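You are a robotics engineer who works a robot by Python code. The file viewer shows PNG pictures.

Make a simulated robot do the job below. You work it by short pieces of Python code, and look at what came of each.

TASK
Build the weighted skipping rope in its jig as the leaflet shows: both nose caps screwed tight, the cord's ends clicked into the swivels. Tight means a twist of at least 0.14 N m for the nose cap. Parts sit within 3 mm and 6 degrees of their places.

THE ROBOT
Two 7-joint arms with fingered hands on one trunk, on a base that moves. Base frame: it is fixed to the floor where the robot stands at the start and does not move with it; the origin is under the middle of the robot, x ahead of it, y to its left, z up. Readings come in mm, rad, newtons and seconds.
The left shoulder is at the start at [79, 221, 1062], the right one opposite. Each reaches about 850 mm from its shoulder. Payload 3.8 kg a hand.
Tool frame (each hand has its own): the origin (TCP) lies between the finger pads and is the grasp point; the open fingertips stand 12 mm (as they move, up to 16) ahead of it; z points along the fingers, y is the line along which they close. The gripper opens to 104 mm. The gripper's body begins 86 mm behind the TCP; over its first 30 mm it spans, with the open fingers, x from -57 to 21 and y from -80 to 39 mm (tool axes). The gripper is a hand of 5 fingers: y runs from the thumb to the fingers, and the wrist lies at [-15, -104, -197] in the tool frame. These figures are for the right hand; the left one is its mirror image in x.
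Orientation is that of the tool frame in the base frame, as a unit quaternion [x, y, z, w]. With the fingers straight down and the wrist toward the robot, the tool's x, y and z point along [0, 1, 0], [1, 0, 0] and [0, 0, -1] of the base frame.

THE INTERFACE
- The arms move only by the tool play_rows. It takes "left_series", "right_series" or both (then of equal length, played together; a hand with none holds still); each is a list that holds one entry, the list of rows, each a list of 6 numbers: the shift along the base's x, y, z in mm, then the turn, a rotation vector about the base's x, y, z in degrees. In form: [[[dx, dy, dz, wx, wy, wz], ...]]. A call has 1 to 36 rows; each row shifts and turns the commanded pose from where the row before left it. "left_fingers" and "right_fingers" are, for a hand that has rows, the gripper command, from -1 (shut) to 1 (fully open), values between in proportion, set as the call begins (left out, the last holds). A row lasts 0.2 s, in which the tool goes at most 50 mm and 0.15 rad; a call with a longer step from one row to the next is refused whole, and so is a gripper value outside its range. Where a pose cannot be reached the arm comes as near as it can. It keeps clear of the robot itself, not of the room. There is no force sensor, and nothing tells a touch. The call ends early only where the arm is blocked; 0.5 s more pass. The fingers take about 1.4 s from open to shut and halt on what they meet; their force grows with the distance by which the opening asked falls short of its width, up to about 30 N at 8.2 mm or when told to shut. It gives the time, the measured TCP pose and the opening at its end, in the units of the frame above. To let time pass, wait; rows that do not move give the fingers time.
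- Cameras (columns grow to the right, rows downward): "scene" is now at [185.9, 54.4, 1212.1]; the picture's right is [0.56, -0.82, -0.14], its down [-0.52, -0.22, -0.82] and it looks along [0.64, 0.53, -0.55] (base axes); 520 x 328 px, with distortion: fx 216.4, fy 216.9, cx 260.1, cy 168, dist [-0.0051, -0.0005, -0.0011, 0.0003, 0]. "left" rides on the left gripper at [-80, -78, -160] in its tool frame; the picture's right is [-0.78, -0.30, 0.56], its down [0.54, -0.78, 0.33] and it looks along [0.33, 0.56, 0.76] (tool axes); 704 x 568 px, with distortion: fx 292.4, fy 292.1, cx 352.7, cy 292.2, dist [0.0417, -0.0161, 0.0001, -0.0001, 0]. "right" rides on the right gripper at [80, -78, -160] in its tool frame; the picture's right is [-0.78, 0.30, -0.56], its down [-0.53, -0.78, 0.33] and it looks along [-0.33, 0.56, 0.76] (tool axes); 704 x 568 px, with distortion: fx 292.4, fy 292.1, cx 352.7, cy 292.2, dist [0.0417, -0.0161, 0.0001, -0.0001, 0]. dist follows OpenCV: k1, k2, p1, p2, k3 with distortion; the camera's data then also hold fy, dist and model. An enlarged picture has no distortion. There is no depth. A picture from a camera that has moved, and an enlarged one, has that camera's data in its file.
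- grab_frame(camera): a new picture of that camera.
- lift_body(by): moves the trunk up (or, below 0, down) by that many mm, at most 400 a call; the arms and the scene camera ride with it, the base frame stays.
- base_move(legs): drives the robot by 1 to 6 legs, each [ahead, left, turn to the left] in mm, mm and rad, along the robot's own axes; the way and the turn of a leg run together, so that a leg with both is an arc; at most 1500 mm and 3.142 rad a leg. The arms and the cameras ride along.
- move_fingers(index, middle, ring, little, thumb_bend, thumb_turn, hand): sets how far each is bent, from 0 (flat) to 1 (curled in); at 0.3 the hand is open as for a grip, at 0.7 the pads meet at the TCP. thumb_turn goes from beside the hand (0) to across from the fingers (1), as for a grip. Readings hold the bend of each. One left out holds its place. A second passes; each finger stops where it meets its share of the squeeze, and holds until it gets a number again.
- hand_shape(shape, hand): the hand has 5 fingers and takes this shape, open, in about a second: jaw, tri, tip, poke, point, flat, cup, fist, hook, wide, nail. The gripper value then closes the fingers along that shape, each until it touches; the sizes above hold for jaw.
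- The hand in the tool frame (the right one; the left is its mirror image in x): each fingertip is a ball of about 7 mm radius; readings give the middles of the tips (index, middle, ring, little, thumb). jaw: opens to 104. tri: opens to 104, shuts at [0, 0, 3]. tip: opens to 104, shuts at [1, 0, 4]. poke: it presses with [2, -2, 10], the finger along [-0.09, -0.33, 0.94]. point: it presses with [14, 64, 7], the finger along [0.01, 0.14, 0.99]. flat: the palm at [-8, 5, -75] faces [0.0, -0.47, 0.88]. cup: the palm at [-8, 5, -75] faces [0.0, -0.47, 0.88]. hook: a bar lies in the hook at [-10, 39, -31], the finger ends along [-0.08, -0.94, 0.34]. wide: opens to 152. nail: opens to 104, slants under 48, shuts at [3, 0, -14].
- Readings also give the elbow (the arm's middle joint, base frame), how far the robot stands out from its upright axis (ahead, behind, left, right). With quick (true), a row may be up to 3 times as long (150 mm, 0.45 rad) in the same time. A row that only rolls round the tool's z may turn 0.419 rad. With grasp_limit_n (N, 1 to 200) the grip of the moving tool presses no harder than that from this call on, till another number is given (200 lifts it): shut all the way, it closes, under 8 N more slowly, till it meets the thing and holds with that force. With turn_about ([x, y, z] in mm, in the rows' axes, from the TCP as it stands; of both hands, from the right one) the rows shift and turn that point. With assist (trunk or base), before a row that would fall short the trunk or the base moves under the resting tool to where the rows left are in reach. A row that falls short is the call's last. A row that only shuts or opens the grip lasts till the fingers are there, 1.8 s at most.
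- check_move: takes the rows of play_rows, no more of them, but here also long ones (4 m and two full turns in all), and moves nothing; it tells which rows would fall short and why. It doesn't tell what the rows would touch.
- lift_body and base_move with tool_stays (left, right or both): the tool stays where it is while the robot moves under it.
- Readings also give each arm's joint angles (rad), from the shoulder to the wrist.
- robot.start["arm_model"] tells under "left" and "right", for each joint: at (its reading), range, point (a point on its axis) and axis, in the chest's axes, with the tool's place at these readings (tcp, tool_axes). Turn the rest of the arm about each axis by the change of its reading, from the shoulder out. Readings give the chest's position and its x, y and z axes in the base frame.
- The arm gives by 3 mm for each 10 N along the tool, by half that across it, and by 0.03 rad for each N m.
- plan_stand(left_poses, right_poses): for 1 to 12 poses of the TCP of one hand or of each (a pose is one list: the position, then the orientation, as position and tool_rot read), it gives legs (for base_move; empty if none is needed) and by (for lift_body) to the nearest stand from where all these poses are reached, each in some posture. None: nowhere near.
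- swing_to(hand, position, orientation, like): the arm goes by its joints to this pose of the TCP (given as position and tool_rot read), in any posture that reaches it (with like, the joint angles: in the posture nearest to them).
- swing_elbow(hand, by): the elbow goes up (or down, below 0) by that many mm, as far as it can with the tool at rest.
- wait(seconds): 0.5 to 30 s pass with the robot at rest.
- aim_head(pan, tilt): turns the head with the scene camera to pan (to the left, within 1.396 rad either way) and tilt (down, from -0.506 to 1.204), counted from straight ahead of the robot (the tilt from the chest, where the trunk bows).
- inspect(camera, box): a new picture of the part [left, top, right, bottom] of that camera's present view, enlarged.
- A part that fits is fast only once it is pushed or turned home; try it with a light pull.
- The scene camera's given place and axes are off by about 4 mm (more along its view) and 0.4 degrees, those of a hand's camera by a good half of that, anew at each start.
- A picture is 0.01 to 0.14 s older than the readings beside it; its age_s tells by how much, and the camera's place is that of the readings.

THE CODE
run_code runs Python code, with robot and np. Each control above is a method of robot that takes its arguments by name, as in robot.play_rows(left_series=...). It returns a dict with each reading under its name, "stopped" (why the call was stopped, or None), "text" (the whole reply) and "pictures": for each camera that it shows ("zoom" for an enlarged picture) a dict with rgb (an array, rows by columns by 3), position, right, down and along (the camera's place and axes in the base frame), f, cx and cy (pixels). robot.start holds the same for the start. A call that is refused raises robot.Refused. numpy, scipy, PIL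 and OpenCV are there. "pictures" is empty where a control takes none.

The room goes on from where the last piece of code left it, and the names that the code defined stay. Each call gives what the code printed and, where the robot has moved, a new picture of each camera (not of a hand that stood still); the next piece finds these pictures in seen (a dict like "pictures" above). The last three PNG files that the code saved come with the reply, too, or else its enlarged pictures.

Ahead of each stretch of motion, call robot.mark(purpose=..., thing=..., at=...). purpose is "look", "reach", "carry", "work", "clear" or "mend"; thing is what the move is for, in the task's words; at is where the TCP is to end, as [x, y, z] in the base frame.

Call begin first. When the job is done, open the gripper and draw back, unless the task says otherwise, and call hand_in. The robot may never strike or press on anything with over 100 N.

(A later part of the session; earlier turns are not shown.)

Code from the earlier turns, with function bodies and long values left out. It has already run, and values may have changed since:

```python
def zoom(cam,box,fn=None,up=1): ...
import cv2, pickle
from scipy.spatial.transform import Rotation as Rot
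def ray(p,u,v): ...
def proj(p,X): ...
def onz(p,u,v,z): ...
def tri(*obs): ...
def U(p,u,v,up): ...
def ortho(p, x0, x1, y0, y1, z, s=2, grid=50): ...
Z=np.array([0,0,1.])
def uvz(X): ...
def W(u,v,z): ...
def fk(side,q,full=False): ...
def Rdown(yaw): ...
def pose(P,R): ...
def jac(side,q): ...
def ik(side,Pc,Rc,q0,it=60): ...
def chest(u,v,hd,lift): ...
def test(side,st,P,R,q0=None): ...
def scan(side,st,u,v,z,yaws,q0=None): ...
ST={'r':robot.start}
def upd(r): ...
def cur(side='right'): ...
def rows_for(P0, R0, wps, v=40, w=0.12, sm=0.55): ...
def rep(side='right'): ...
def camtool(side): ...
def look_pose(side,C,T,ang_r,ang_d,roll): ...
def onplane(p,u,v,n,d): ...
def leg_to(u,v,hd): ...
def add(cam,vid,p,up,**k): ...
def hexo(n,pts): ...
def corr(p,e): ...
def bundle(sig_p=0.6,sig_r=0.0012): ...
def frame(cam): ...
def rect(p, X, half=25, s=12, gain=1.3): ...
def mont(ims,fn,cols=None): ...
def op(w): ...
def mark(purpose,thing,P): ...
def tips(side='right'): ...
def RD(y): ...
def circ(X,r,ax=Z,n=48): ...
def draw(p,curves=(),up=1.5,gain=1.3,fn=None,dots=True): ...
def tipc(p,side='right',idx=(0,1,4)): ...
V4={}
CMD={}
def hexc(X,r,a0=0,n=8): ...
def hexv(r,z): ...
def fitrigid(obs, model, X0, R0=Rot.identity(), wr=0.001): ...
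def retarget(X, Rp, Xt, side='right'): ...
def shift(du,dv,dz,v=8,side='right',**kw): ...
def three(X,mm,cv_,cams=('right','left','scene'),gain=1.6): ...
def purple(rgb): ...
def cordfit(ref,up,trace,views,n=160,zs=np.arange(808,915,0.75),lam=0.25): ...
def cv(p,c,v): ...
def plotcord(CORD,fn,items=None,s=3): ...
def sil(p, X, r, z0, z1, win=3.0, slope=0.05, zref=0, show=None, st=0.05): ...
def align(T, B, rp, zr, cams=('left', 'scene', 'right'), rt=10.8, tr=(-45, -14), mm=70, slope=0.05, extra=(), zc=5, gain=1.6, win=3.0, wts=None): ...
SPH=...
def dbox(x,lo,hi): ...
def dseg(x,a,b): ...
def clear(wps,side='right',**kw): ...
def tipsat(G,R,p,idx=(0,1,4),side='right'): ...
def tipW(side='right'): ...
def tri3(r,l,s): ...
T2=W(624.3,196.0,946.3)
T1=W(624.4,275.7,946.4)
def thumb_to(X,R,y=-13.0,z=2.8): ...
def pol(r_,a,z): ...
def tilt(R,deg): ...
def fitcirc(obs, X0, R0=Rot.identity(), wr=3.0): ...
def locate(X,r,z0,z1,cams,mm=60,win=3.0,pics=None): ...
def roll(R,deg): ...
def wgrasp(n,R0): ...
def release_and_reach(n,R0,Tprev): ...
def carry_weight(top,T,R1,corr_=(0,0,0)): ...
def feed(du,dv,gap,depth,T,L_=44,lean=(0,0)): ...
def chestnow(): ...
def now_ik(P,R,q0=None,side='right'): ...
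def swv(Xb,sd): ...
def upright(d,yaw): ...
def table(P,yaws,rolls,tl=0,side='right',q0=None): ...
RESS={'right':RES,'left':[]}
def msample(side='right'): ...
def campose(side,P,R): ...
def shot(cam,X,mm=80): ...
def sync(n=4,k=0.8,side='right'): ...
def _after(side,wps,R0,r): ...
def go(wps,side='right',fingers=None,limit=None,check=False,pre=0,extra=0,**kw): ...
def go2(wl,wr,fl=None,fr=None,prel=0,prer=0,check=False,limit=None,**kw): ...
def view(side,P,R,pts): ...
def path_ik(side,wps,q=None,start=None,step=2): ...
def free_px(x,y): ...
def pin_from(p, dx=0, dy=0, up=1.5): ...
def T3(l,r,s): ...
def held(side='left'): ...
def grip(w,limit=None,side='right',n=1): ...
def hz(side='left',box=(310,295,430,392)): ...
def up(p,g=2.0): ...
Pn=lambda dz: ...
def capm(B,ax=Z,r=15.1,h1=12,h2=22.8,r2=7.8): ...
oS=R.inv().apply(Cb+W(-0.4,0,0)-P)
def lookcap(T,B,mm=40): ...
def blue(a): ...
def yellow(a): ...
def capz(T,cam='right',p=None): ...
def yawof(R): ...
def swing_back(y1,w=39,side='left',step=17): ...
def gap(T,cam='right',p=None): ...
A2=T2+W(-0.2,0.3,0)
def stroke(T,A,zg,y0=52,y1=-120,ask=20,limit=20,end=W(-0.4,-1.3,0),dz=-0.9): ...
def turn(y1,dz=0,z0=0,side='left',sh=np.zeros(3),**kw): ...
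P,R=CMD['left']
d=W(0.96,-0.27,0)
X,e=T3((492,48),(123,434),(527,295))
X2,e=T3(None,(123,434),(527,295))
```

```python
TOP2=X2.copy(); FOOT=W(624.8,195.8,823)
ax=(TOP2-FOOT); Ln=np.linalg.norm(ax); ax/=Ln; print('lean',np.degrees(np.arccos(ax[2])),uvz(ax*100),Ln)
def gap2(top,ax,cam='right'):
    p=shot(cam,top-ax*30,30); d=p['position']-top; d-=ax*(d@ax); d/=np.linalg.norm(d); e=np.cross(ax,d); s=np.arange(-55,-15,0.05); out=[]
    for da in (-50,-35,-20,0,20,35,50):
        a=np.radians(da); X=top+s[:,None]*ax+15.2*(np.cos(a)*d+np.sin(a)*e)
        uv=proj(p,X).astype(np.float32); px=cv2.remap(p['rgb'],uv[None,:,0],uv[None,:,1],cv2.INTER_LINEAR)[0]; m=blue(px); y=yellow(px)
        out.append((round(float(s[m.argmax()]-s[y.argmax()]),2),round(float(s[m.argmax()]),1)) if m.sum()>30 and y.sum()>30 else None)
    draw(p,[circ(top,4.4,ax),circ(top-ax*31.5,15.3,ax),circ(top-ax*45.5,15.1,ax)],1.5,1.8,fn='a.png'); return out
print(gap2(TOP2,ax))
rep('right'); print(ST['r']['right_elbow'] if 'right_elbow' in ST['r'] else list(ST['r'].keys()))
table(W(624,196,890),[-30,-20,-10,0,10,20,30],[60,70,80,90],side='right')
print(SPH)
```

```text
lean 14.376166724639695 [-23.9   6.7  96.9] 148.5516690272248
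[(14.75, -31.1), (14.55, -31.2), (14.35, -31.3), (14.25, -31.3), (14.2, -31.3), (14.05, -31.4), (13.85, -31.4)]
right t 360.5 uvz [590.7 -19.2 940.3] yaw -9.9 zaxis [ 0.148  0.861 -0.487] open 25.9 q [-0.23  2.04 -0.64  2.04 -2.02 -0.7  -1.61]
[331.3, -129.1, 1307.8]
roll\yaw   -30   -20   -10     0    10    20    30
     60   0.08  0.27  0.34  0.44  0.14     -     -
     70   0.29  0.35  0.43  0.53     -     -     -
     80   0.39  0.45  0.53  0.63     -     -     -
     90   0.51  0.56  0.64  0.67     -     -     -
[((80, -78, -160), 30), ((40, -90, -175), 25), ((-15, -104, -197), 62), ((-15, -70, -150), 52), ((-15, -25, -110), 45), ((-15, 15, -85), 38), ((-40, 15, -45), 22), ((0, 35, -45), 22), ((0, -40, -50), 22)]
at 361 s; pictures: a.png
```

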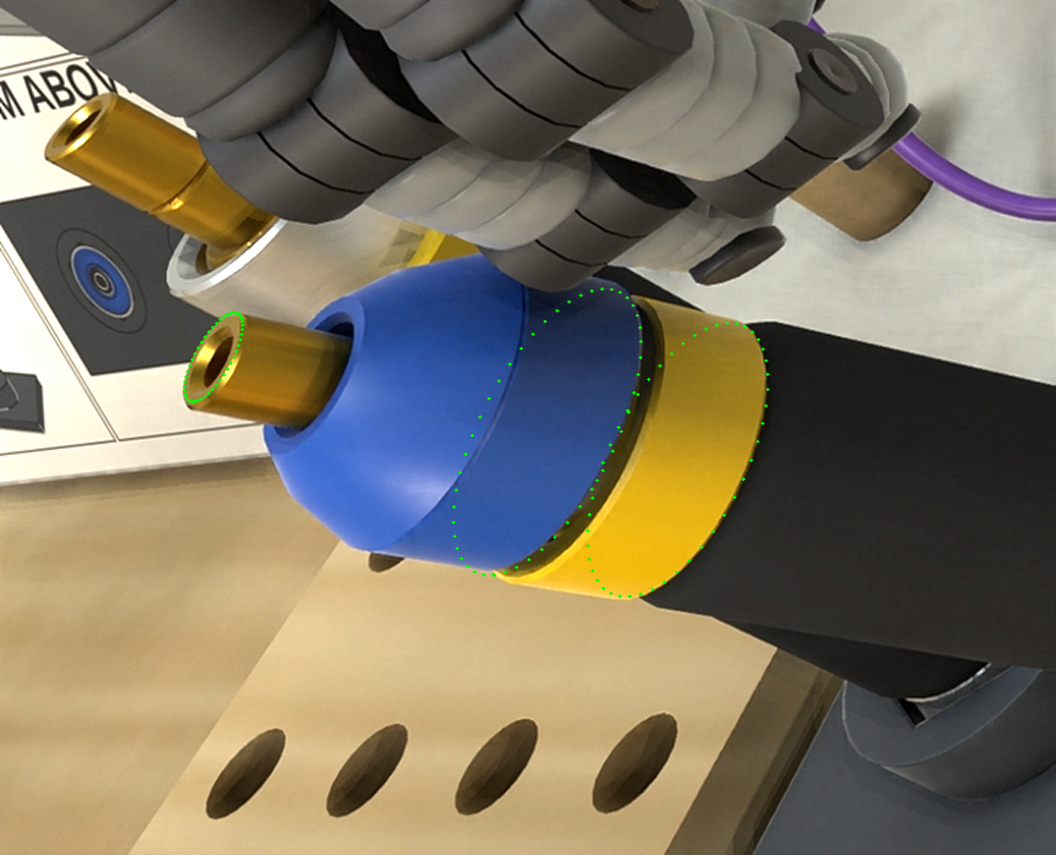

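```python
tips('right')
def lean(ax): 
    c=np.cross(Z,ax); return Rot.from_rotvec(c/np.linalg.norm(c)*np.arcsin(np.linalg.norm(c)))
RH=roll(RD(-10),80); oH=np.array([0,-0.6,3.5]); RHl=lean(ax)*RH
Gl=TOP2-ax*78-RHl.apply(oH); Gu=np.r_[T2[:2],888]-RH.apply(oH); print(uvz(Gl),uvz(Gu))
wr=[(Gl-RHl.apply([0,0,48]),RHl)]
q,mm,m,ps=path_ik('right',wr+[(Gl,RHl),(Gu,RH)]); print(q.round(2),mm,m,ps)
clear(wr+[(Gl,RHl),(Gu,RH)],side='right')
go(wr+[(Gl,RHl),(Gu,RH)],side='right',check=True)
print(uvz(np.array(ST['r']['chest position'])))
```

```text
tri 25.9 [[8.7, 19.0, 5.0], [-7.8, 20.0, 3.8], [-25.1, -6.9, -56.1], [-36.1, -7.6, -62.9], [0.0, -21.0, 2.8]] [0.6, 0.6, 0.95, 0.96, 0.6, 1.0]
[607.8 197.1 892.2] [624.3 192.5 888.6]
[ 0.26  1.12 -0.96  1.98 -2.02 -0.29 -1.98] 0.44339928297821274 0.5364351875375595 [array([ 236. ,  135.2, 1203.8]), array([ 235.4,   66.2, 1203.8]), array([ 241.4,  -12.6, 1166. ]), array([ 276.2, -185.9, 1059.3]), array([ 350.5, -134.9,  998. ]), array([487.2,  16.8, 908.1]), array([527.4,  53.7, 900.5])]
clearance {'shelf': 295, 'tray': 320, 'leaflet': 356, 'handles': 15, 'other': -12, 'mat': 24}
9 rows: every row is in reach
[ 197.6  287.7 1207. ]
at 361 s; pictures: scene
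```

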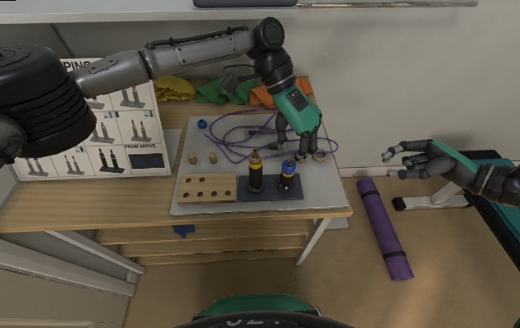

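```python
r=ST['r']; print({k:r[k] for k in r if 'elbow' in k}); print(uvz(np.array(r['right_elbow'])),uvz(np.array(r['left_elbow'])))
q,mm,m,ps=path_ik('right',[(CMD['right'][0]+[0,0,1],None)]); print(q.round(2),ps)
print(r['text'][:1500])
```

```text
{'left_elbow': [399.3, 629.5, 1168.8], 'right_elbow': [331.3, -129.1, 1307.8]}
[ 293.8 -200.3 1307.8] [ 530.7  523.5 1168.8]
[-0.09  1.97 -0.72  2.04 -2.13 -0.63 -1.55] [array([ 236. ,  135.2, 1203.8]), array([ 235.4,   66.2, 1203.8]), array([ 240.5,  -14.6, 1237. ]), array([ 271.2, -211.1, 1292.9]), array([ 337.7, -219.7, 1207. ]), array([ 457.9, -178.9, 1023.5]), array([ 497.2, -146.8, 1002.2])]
time: 360.5
left_position: [576.0, 330.3, 947.4]
left_tool_rot: [0.96, -0.28, -0.002, 0.001]
left_opening: 18.9
left_shape: tri
left_bend: [0.62, 0.62, 0.95, 0.96, 0.63, 1.0]
left_fingertips: [[-9.2, 16.3, 4.0], [8.5, 17.0, 3.8], [24.3, -6.9, -56.7], [35.9, -9.0, -62.4], [-0.2, -17.1, 4.0]]
left_joint angles: [1.536, 0.154, -1.574, 1.178, 2.114, -1.375, -1.415]
left_elbow: [399.3, 629.5, 1168.8]
right_position: [579.9, 114.2, 940.3]
right_tool_rot: [0.594, 0.625, 0.347, -0.369]
right_opening: 25.9
right_shape: tri
right_bend: [0.6, 0.6, 0.95, 0.96, 0.6, 1.0]
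right_fingertips: [[8.7, 19.0, 5.0], [-7.8, 20.0, 3.8], [-25.1, -6.9, -56.1], [-36.1, -7.6, -62.9], [0.0, -21.0, 2.8]]
right_joint angles: [-0.234, 2.044, -0.641, 2.039, -2.016, -0.703, -1.614]
right_elbow: [331.3, -129.1, 1307.8]
left joints allow a turn about the tool's z of: [1.222, -4.189]
trunk travel left (down, up): [-280.0, 177.0]
robot x, y, heading: [129.9, 325.9, 0.214]
stands out: [582.0, 372.0, 356.0, 557.0]
chest position: [127.8, 324.8, 1207.0]
chest axes: [[0.9726, 0.2164, -0.0848], [-0.2172, 0.9761, 0.0002], [0.0828, 0.0182, 0.9964]]
head pan, tilt: [-0.049, 0.85]
at 361 s; pictures: none, as the robot has not moved
```

```python
P,R=CMD['left']; R52=RD(52); HL2=np.r_[A2[:2],1002]-R52.apply([oS[0],oS[1],0])
wl=[(P+[0,0,42],None,25),(P+[0,0,54]+(HL2-P)*[.3,.3,0],RD(-100)),(HL2,RD(-24)),(HL2,R52)]
rows=rows_for(P,R,wl); print(len(rows))
# rotation beyond 180 deg: build the left rows by hand, a pure roll after the lift
lift=rows_for(P,R,[(P+[0,0,40],None,25),(HL2,None)])
m=12; wt=np.ones(m); wt[0]=wt[-1]=0.5; wt/=wt.sum(); rollr=[[0.,0.,0.,0.,0.,float(187*g)] for g in wt]
a=lift+rollr; b=[[0.]*6]*2+rows_for(*CMD['right'],wr,v=22); n=max(len(a),len(b)); a+=[[0.]*6]*(n-len(a)); b+=[[0.]*6]*(n-len(b)); print(n)
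print(robot.check_move(left_series=[a],right_series=[b])['text'].split('\n')[0])
mark('mend','right handle leaning in its socket',wr[0][0])
Rr0=CMD['right'][1]
r=upd(robot.play_rows(left_series=[a],right_series=[b],right_fingers=op(60))); _after('left',[(HL2,R52)],R,r); _after('right',wr,Rr0,r); tips('right')
three(TOP2-ax*65,90,[circ(TOP2,4.4,ax),circ(TOP2-ax*78,15.5,ax),circ(TOP2-ax*45.5,15.1,ax)]+[(t[None],2) for t in tipW('right')[[0,1,4]]],cams=('right','left','scene'))
```

```text
31
16
every row is in reach
left t 364.2 uvz [ 624.4  197.7 1006.2] yaw 51.8 zaxis [ 0.004 -0.002 -1.   ] open 19.2 q [ 1.79 -0.09 -1.69  1.51  1.31 -1.96  2.44]
  read-cmd [0.6 2.2 4.2] [-0.05 -0.22 -0.18]
right t 364.2 uvz [597.1 151.8 902.4] yaw -9.8 zaxis [ 0.214  0.957 -0.194] open 58.9 q [-0.12  1.15 -0.6   2.   -2.41 -0.45 -1.85]
  read-cmd [-0.3  0.6  1. ] [-0.1   0.24  0.02]
tri 58.9 [[8.8, 36.5, 4.4], [-8.2, 36.9, 4.5], [-25.1, -6.9, -56.1], [-36.1, -7.6, -62.9], [0.8, -38.0, 3.4]] [0.47, 0.47, 0.95, 0.96, 0.48, 1.0]
at 364 s; pictures: scene, right, left, a.png, b.png, c.png
```

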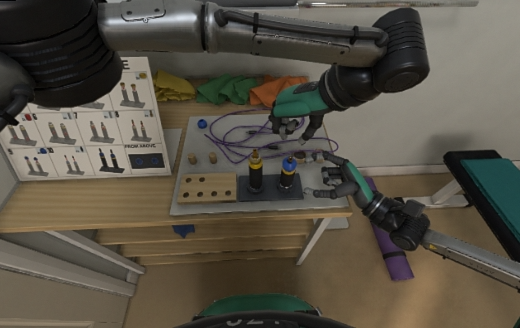

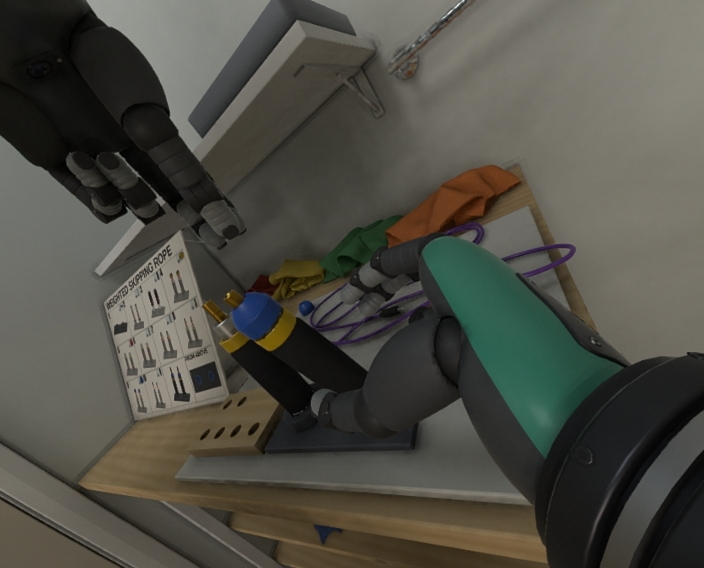

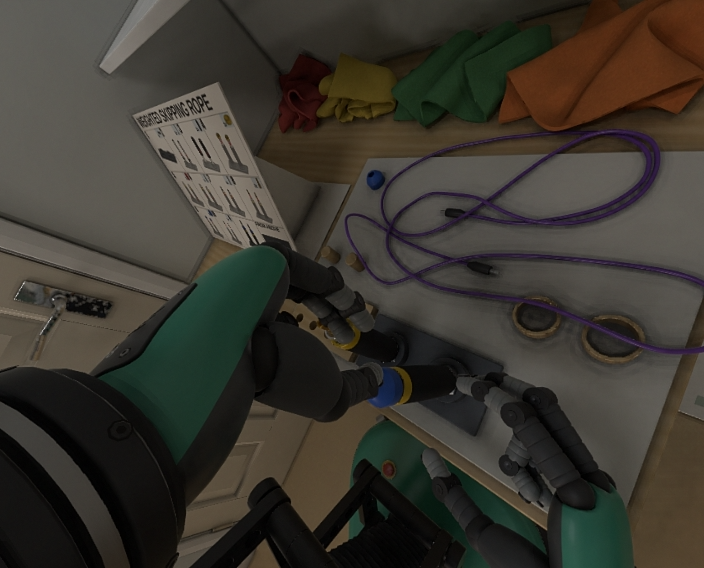

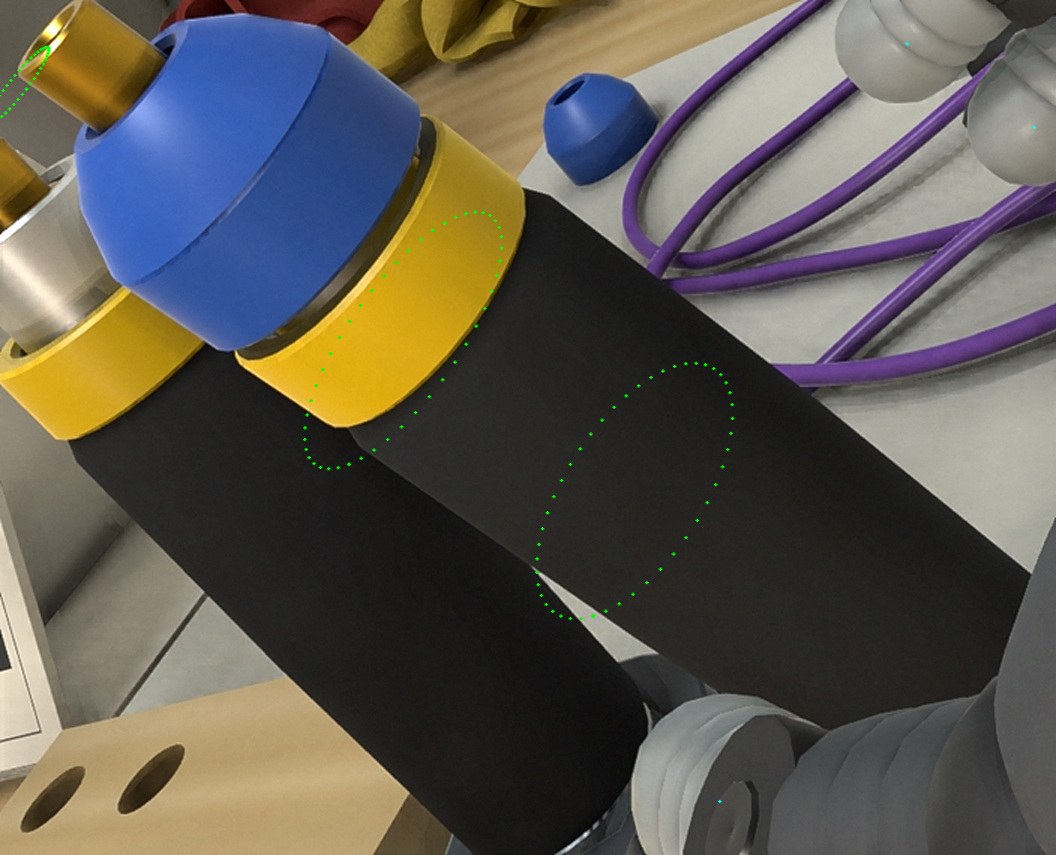

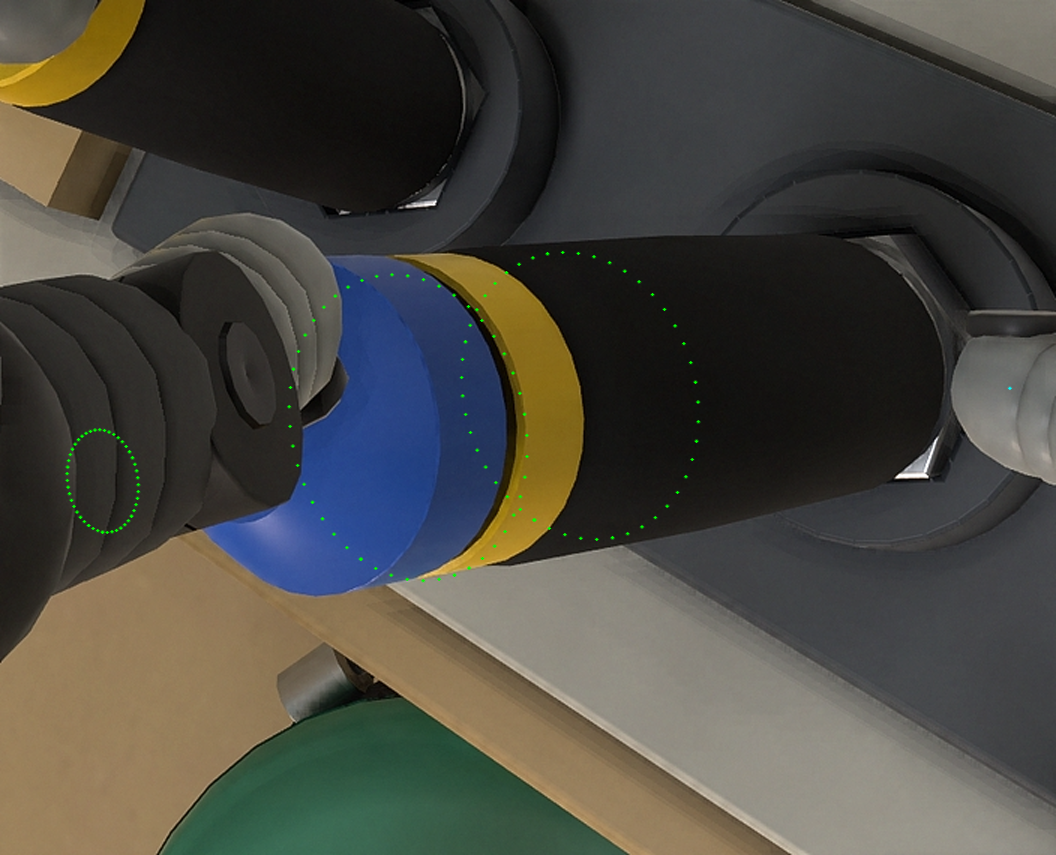

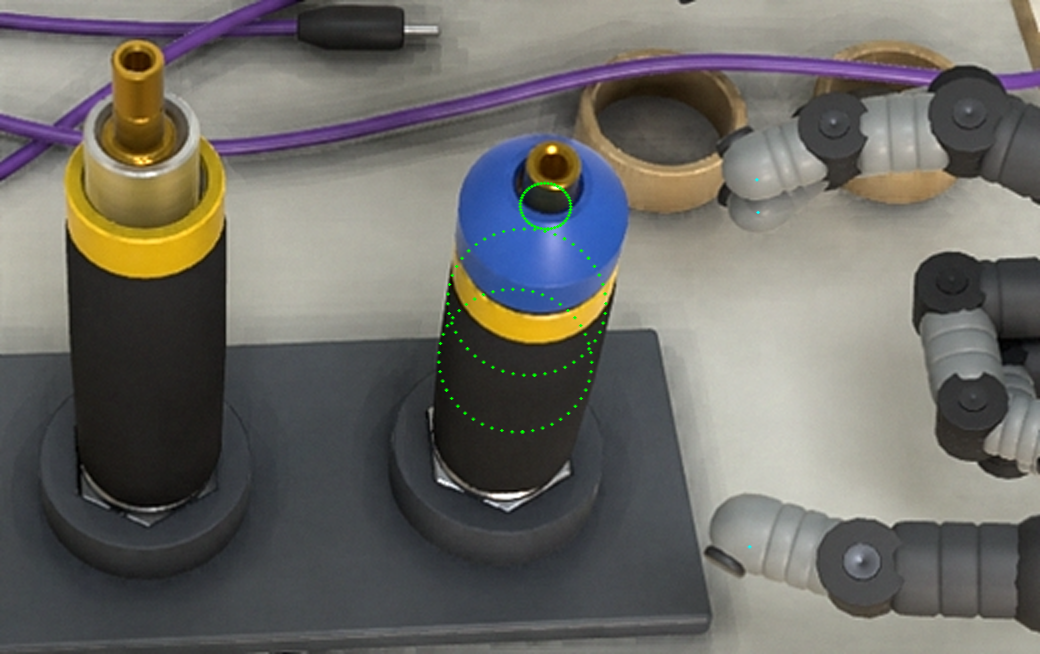

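```python
X,e=tri(U(V4['right'],47,38,1.5),U(V4['scene'],554,162,2)); print(uvz(X),e)
three(W(600,203,945),40,[circ(T1+[0,0,19.8],4.4)],cams=('right','left','scene'))
```

```text
[595.4 204.2 969.3] [1.4, 1.4]
at 364 s; pictures: a.png, b.png, c.png
```

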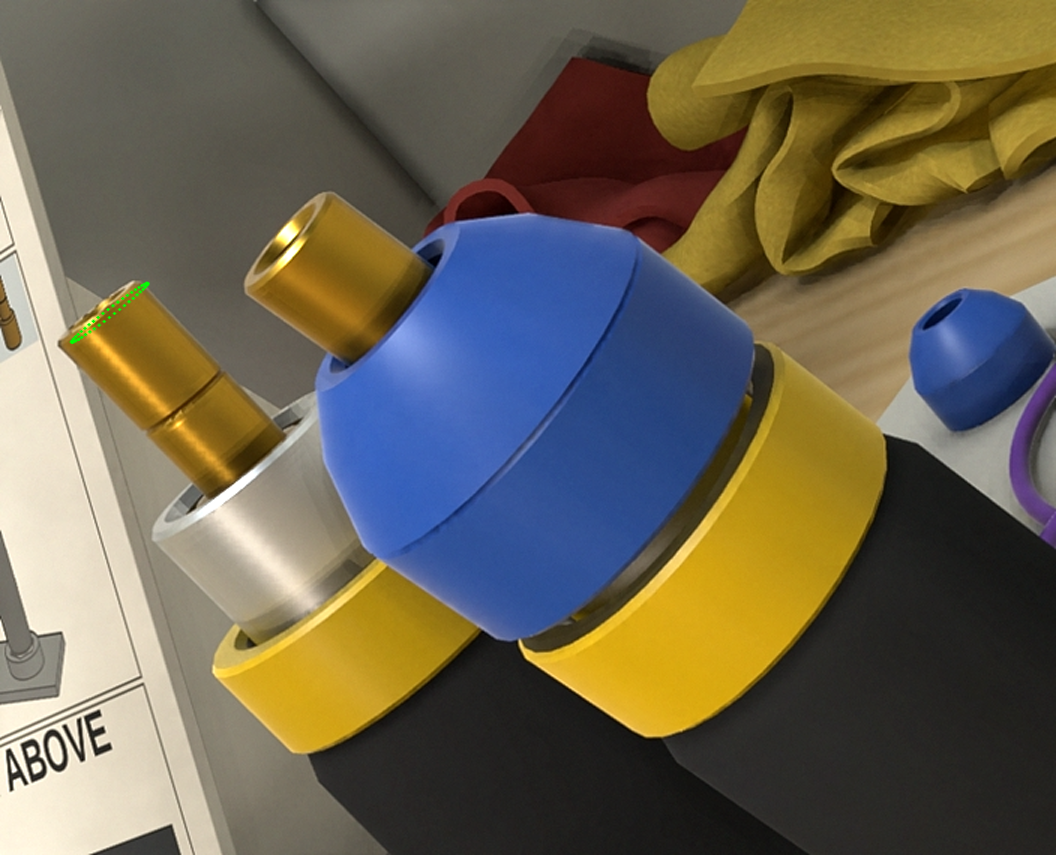

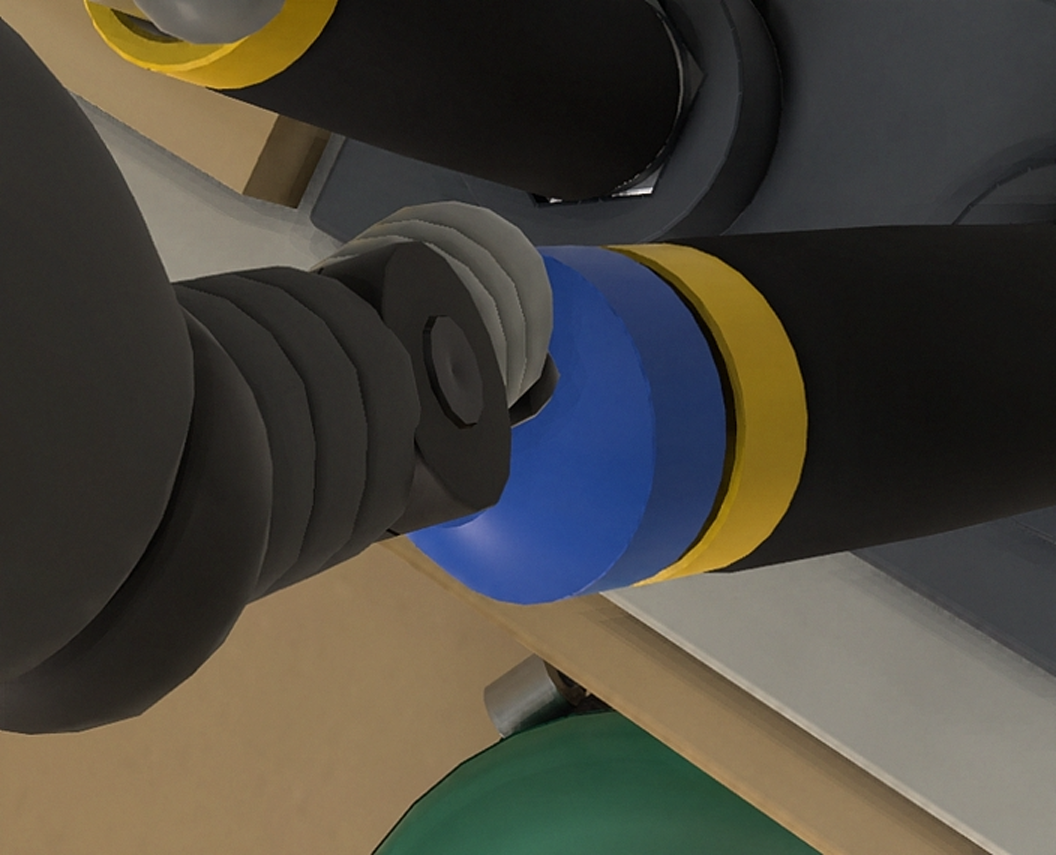

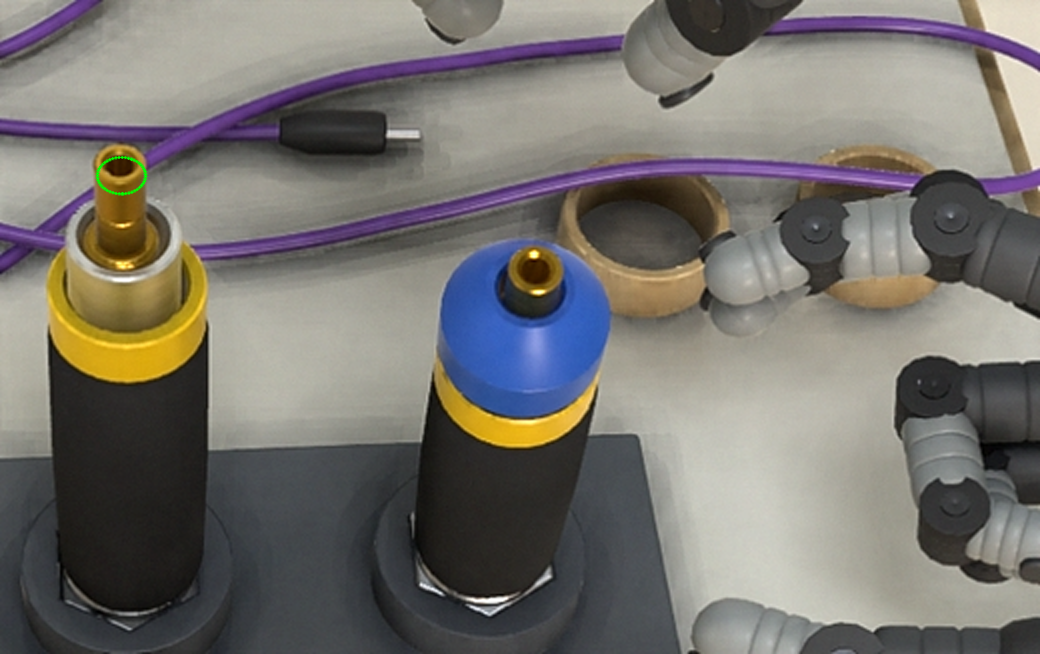

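```python
TOP2=W(598,203.4,968); ax=TOP2-FOOT; ax/=np.linalg.norm(ax); RHl=lean(ax)*RH
Gl=TOP2-ax*78-RHl.apply(oH)
mark('mend','right handle leaning in its socket',Gl)
go([(Gl,RHl,20)],side='right')
grip(22,limit=8,side='right')
three(TOP2-ax*65,90,[circ(TOP2,4.4,ax),circ(TOP2-ax*78,15.5,ax),circ(TOP2-ax*45.5,15.1,ax)],cams=('right','left','scene'))
```

```text
right t 365.4 uvz [611.8 197.2 893.7] yaw -10.0 zaxis [ 0.206  0.96  -0.189] open 58.9 q [-0.02  1.   -0.66  1.98 -2.43 -0.3  -1.87]
  read-cmd [-0.2  1.3  1.5] [-0.   -0.19 -0.07]
right t 366.9 uvz [612.  197.3 893.4] yaw -10.0 zaxis [ 0.206  0.96  -0.189] open 27.4 q [-0.02  1.   -0.66  1.98 -2.43 -0.3  -1.87]
tri 27.4 [[9.1, 19.8, 3.8], [-8.9, 19.4, 4.1], [-25.4, -7.7, -60.8], [-35.8, -8.3, -64.5], [-0.6, -21.8, 3.5]] [0.6, 0.6, 0.98, 0.99, 0.59, 1.0]
at 367 s; pictures: scene, right, a.png, b.png, c.png
```

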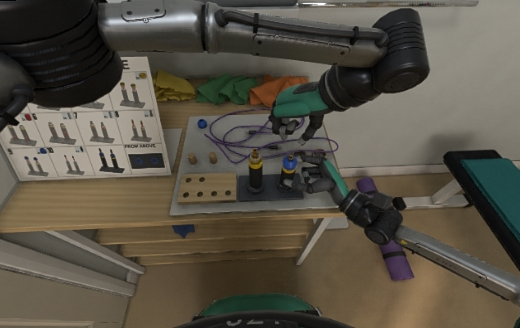

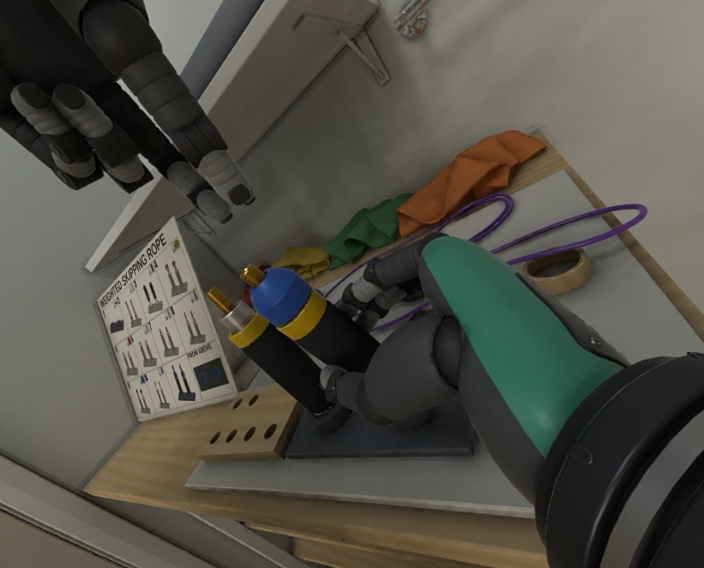

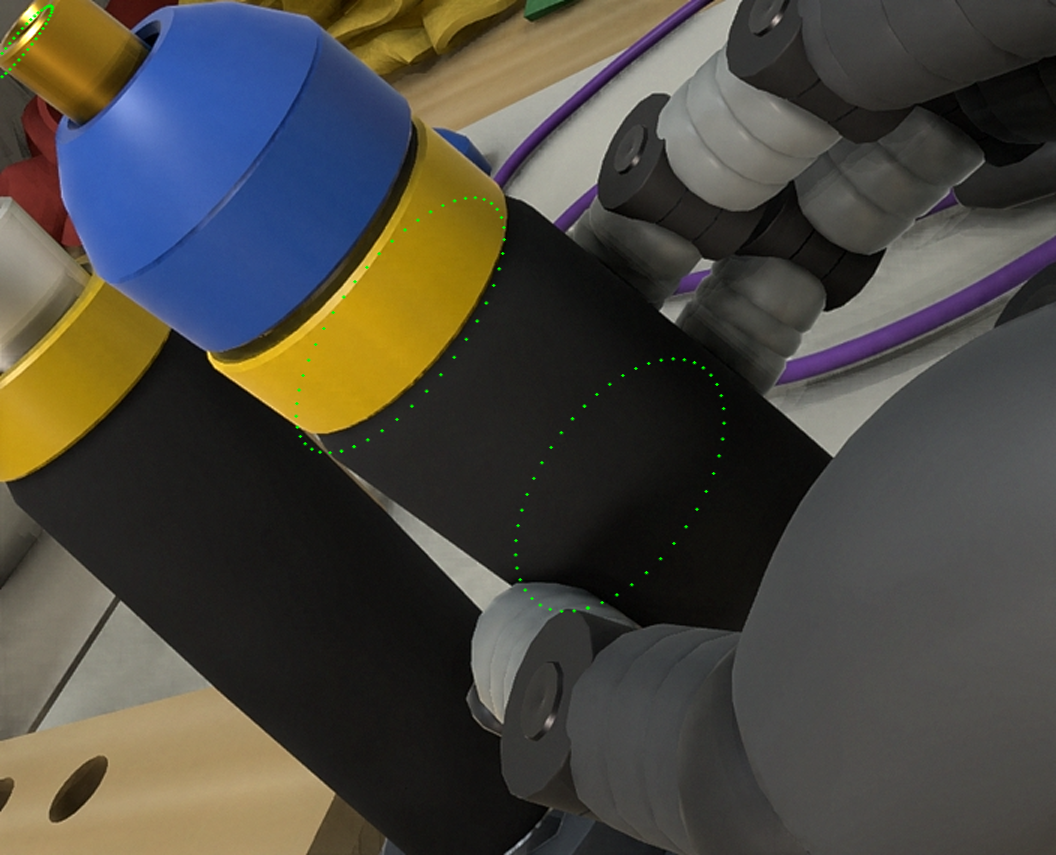

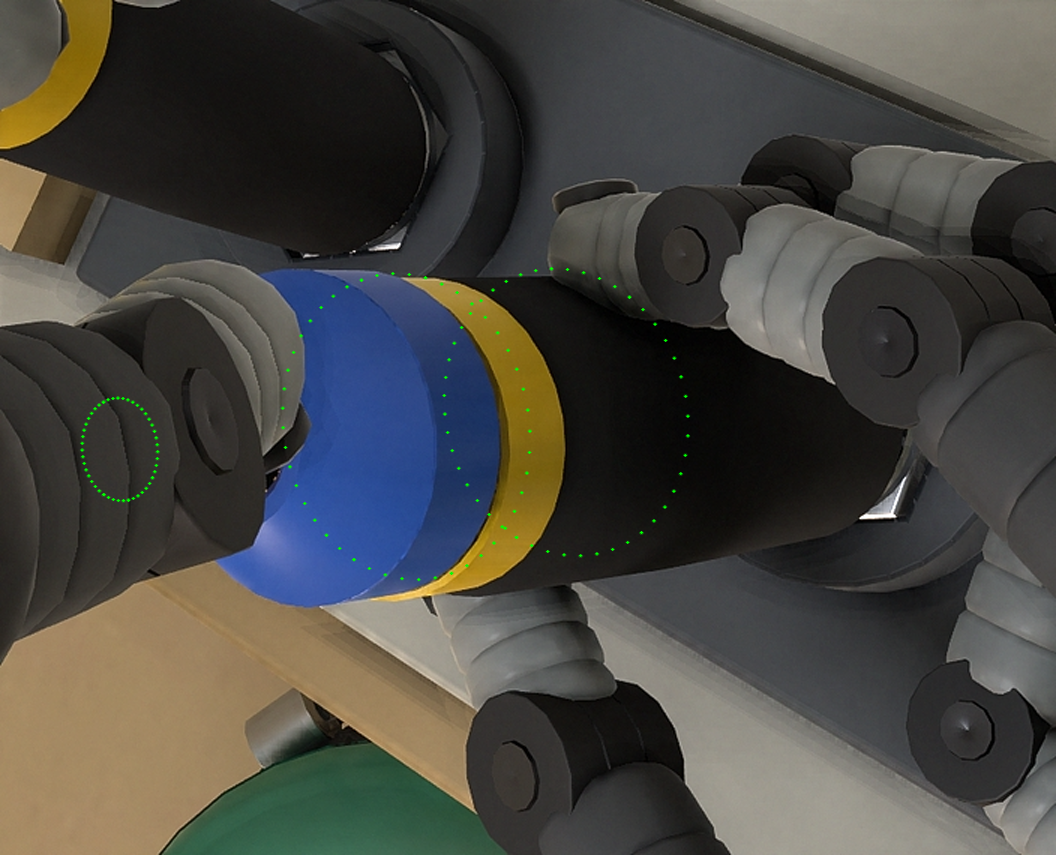

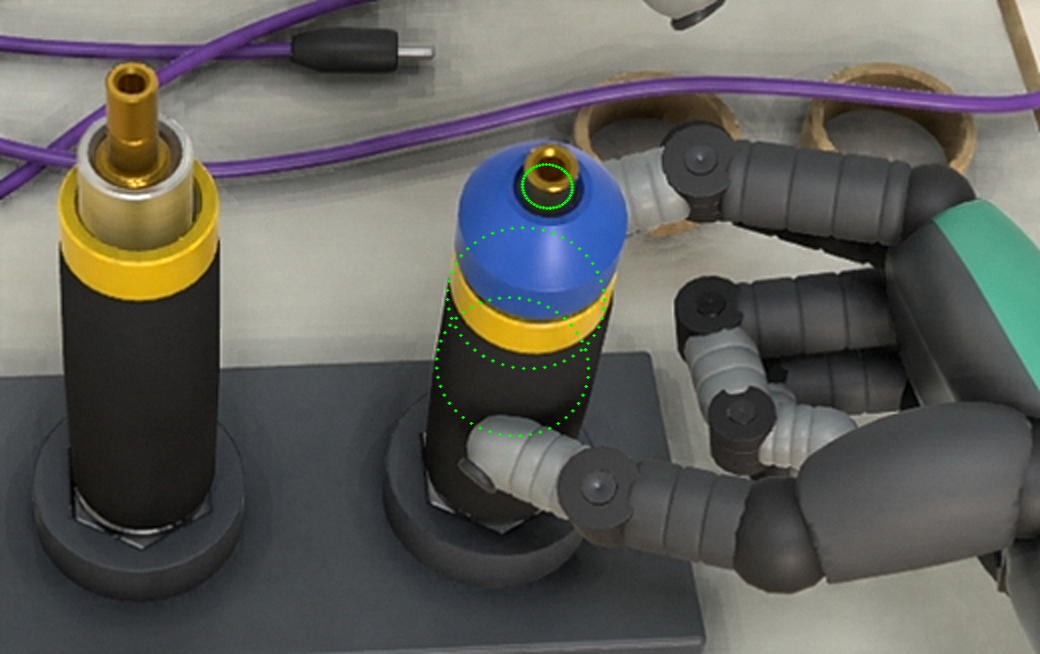

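```python
P,R=CMD['right']; tt_=R.inv().apply(W(599.0,202.9,968.4)-P); Gu=np.r_[T2[:2],965.3]-RH.apply(tt_); print(uvz(Gu),tt_)
mark('mend','right handle leaning in its socket',Gu)
go([(Gu,RH,3)],side='right',w=0.04); tips('right')
cv=[circ(np.r_[T[:2],z],r_) for T in (T1,T2) for z,r_ in ((966,4.4),(921.3,15.1))]
three(T2+W(0,25,-45),110,cv,cams=('right','left','scene'))
```

```text
[623.2 193.  887.7] [ 76.94142253   0.52708244 -10.39627326]
right t 368.6 uvz [623.7 192.4 887.8] yaw -10.0 zaxis [ 0.171  0.971 -0.169] open 27.1 q [ 0.07  1.03 -0.72  1.98 -2.36 -0.2  -1.72]
  read-cmd [ 0.4 -0.6  0.1] [ 0.25 -0.08 -0.  ]
tri 27.1 [[9.3, 19.0, 4.1], [-8.9, 19.4, 4.1], [-25.4, -3.2, -66.5], [-37.0, -4.5, -70.5], [-0.6, -21.8, 3.5]] [0.6, 0.6, 1.0, 1.0, 0.59, 1.0]
at 369 s; pictures: scene, right, a.png, b.png, c.png
```

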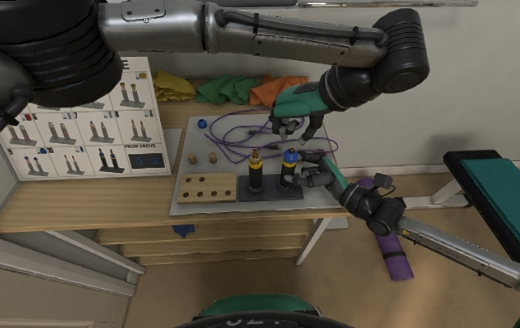

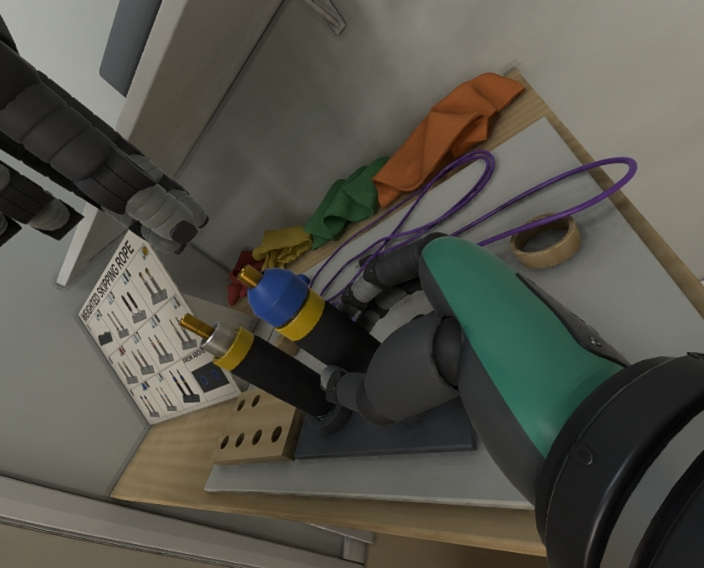

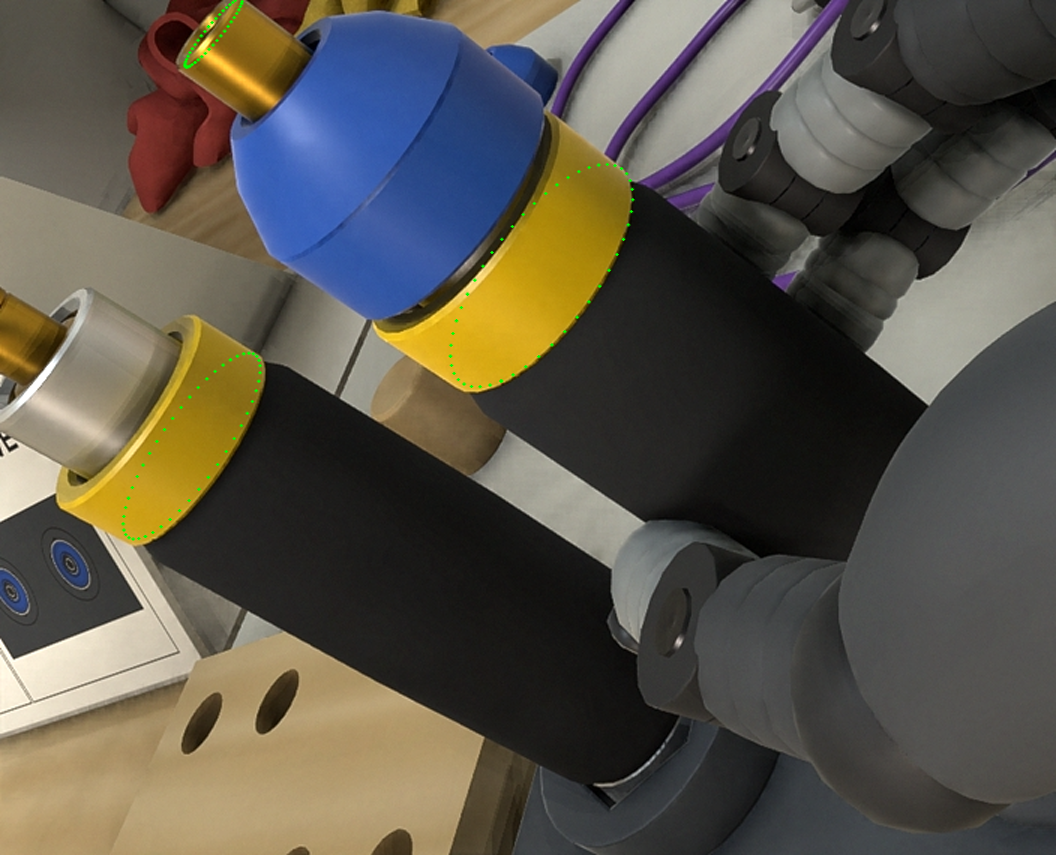

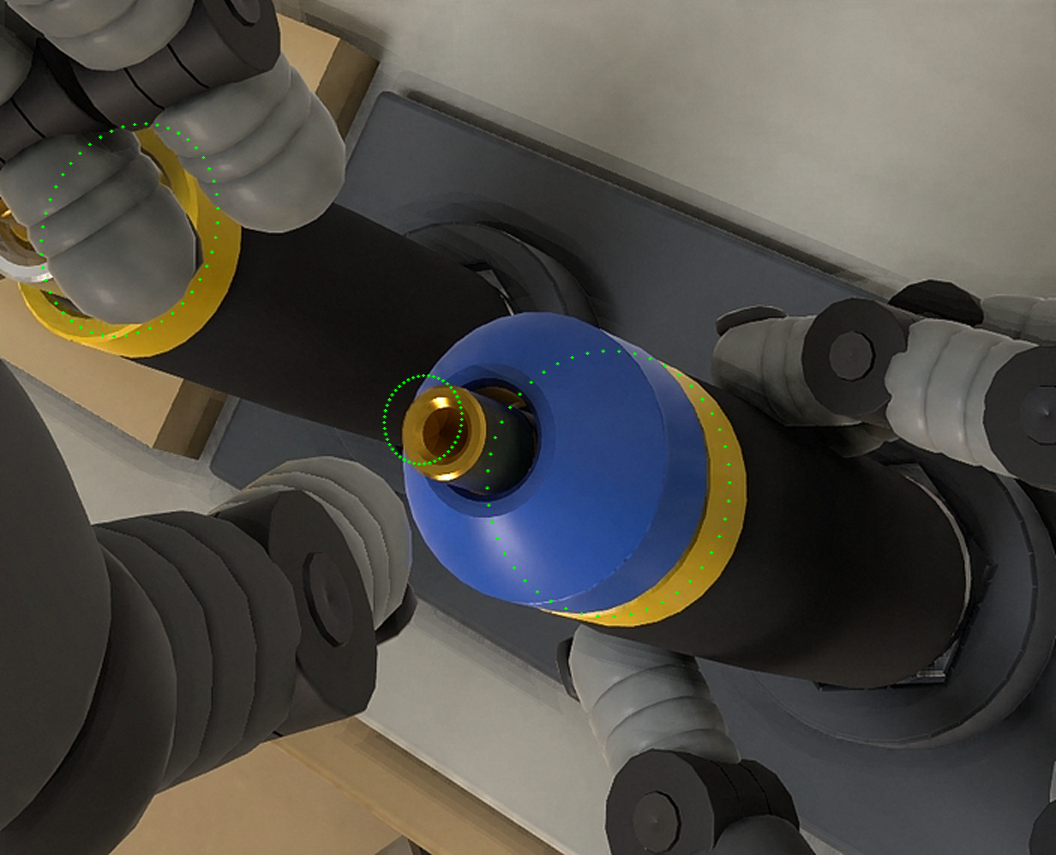

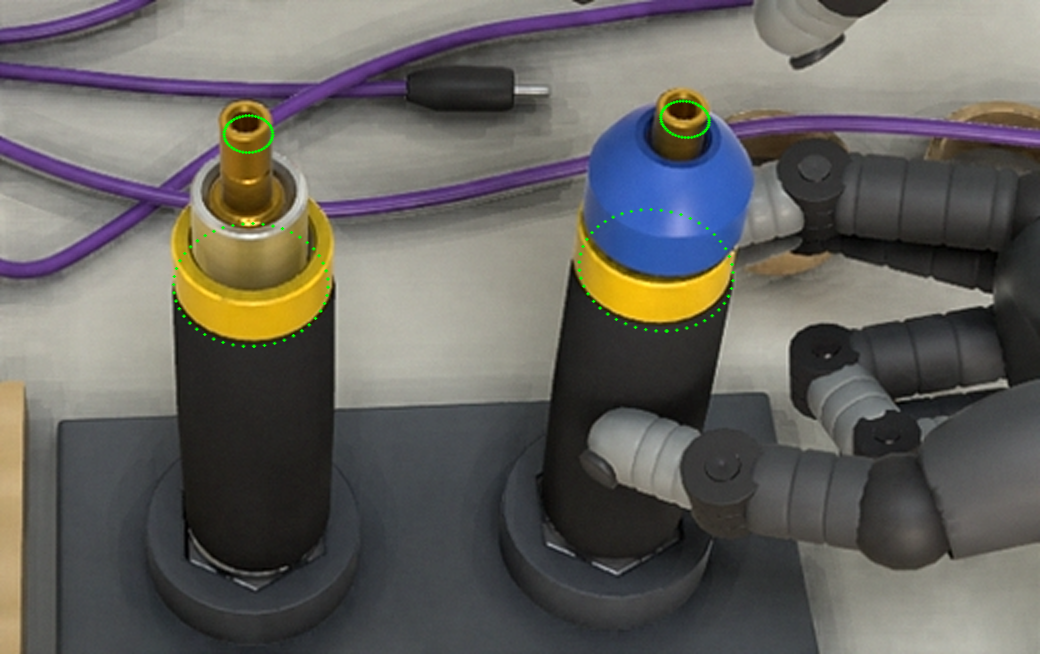

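```python
print(np.round([np.r_[uvz(x[:3])] for x in RESS['left'][-6:]],1)); sync(4,1.0,'left')
P,R=CMD['left']; Gc=np.r_[(T2+W(0.3,0.2,0))[:2],945.6]-R.apply([oS[0],oS[1],0]); print(uvz(P),uvz(Gc))
mark('reach','blue nose cap on the right tube',Gc)
a=[[0.]*6]*3+rows_for(P,R,[(Gc+[0,0,20],None,20),(Gc,None,10)]); b=[[0.]*6]*len(a)
r=upd(robot.play_rows(left_series=[a],right_series=[b],left_fingers=op(40),grasp_limit_n=22)); _after('left',[(Gc,R)],R,r); tips('left'); tips('right'); rep('right')
print(gap(T2))
for c,fn in zip(('left','right','scene'),'abc'):
    p=shot(c,T2+[0,0,-3],42); V4[c]=p; draw(p,capm(np.r_[T2[:2],935.5],r=15.3)+tipc(p,'left'),1.5 if c!='scene' else 2,1.8,fn=fn+'.png')
```

```text
[[ 0.4 -1.   3.6]
 [ 0.4  0.6  3.8]
 [ 0.8  1.1  3.9]
 [-0.2 -2.1  5.1]
 [-0.2 -0.4  3.8]
 [ 0.6  2.2  4.2]]
sync left [0.3 0.2 4.2] [-0.19  0.03 -0.5 ]
[ 624.1  195.7 1006.2] [624.3 195.4 945.6]
left t 371.6 uvz [624.6 195.8 945.2] yaw 51.6 zaxis [ 0.001  0.002 -1.   ] open 38.5 q [ 1.62 -0.1  -1.72  1.48  1.15 -1.94  2.44]
  read-cmd [ 0.3  0.4 -0.4] [ 0.31 -0.05  0.09]
tri 38.5 [[-8.1, 27.0, 3.5], [9.4, 26.6, 4.0], [24.3, -6.9, -56.7], [35.9, -9.0, -62.4], [-0.4, -27.8, 2.7]] [0.54, 0.55, 0.95, 0.96, 0.55, 1.0]
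tri 25.7 [[9.3, 19.0, 4.1], [-9.2, 18.5, 3.1], [-24.1, -4.2, -64.9], [-37.6, -6.4, -69.8], [-0.6, -21.8, 3.5]] [0.61, 0.61, 1.0, 1.0, 0.59, 1.0]
right t 371.6 uvz [623.4 192.8 887.6] yaw -10.0 zaxis [ 0.171  0.971 -0.169] open 25.7 q [ 0.07  1.03 -0.73  1.97 -2.36 -0.21 -1.72]
[14.75, 14.6, None, None, None, None, 13.8]
at 372 s; pictures: scene, left, a.png, b.png, c.png
```

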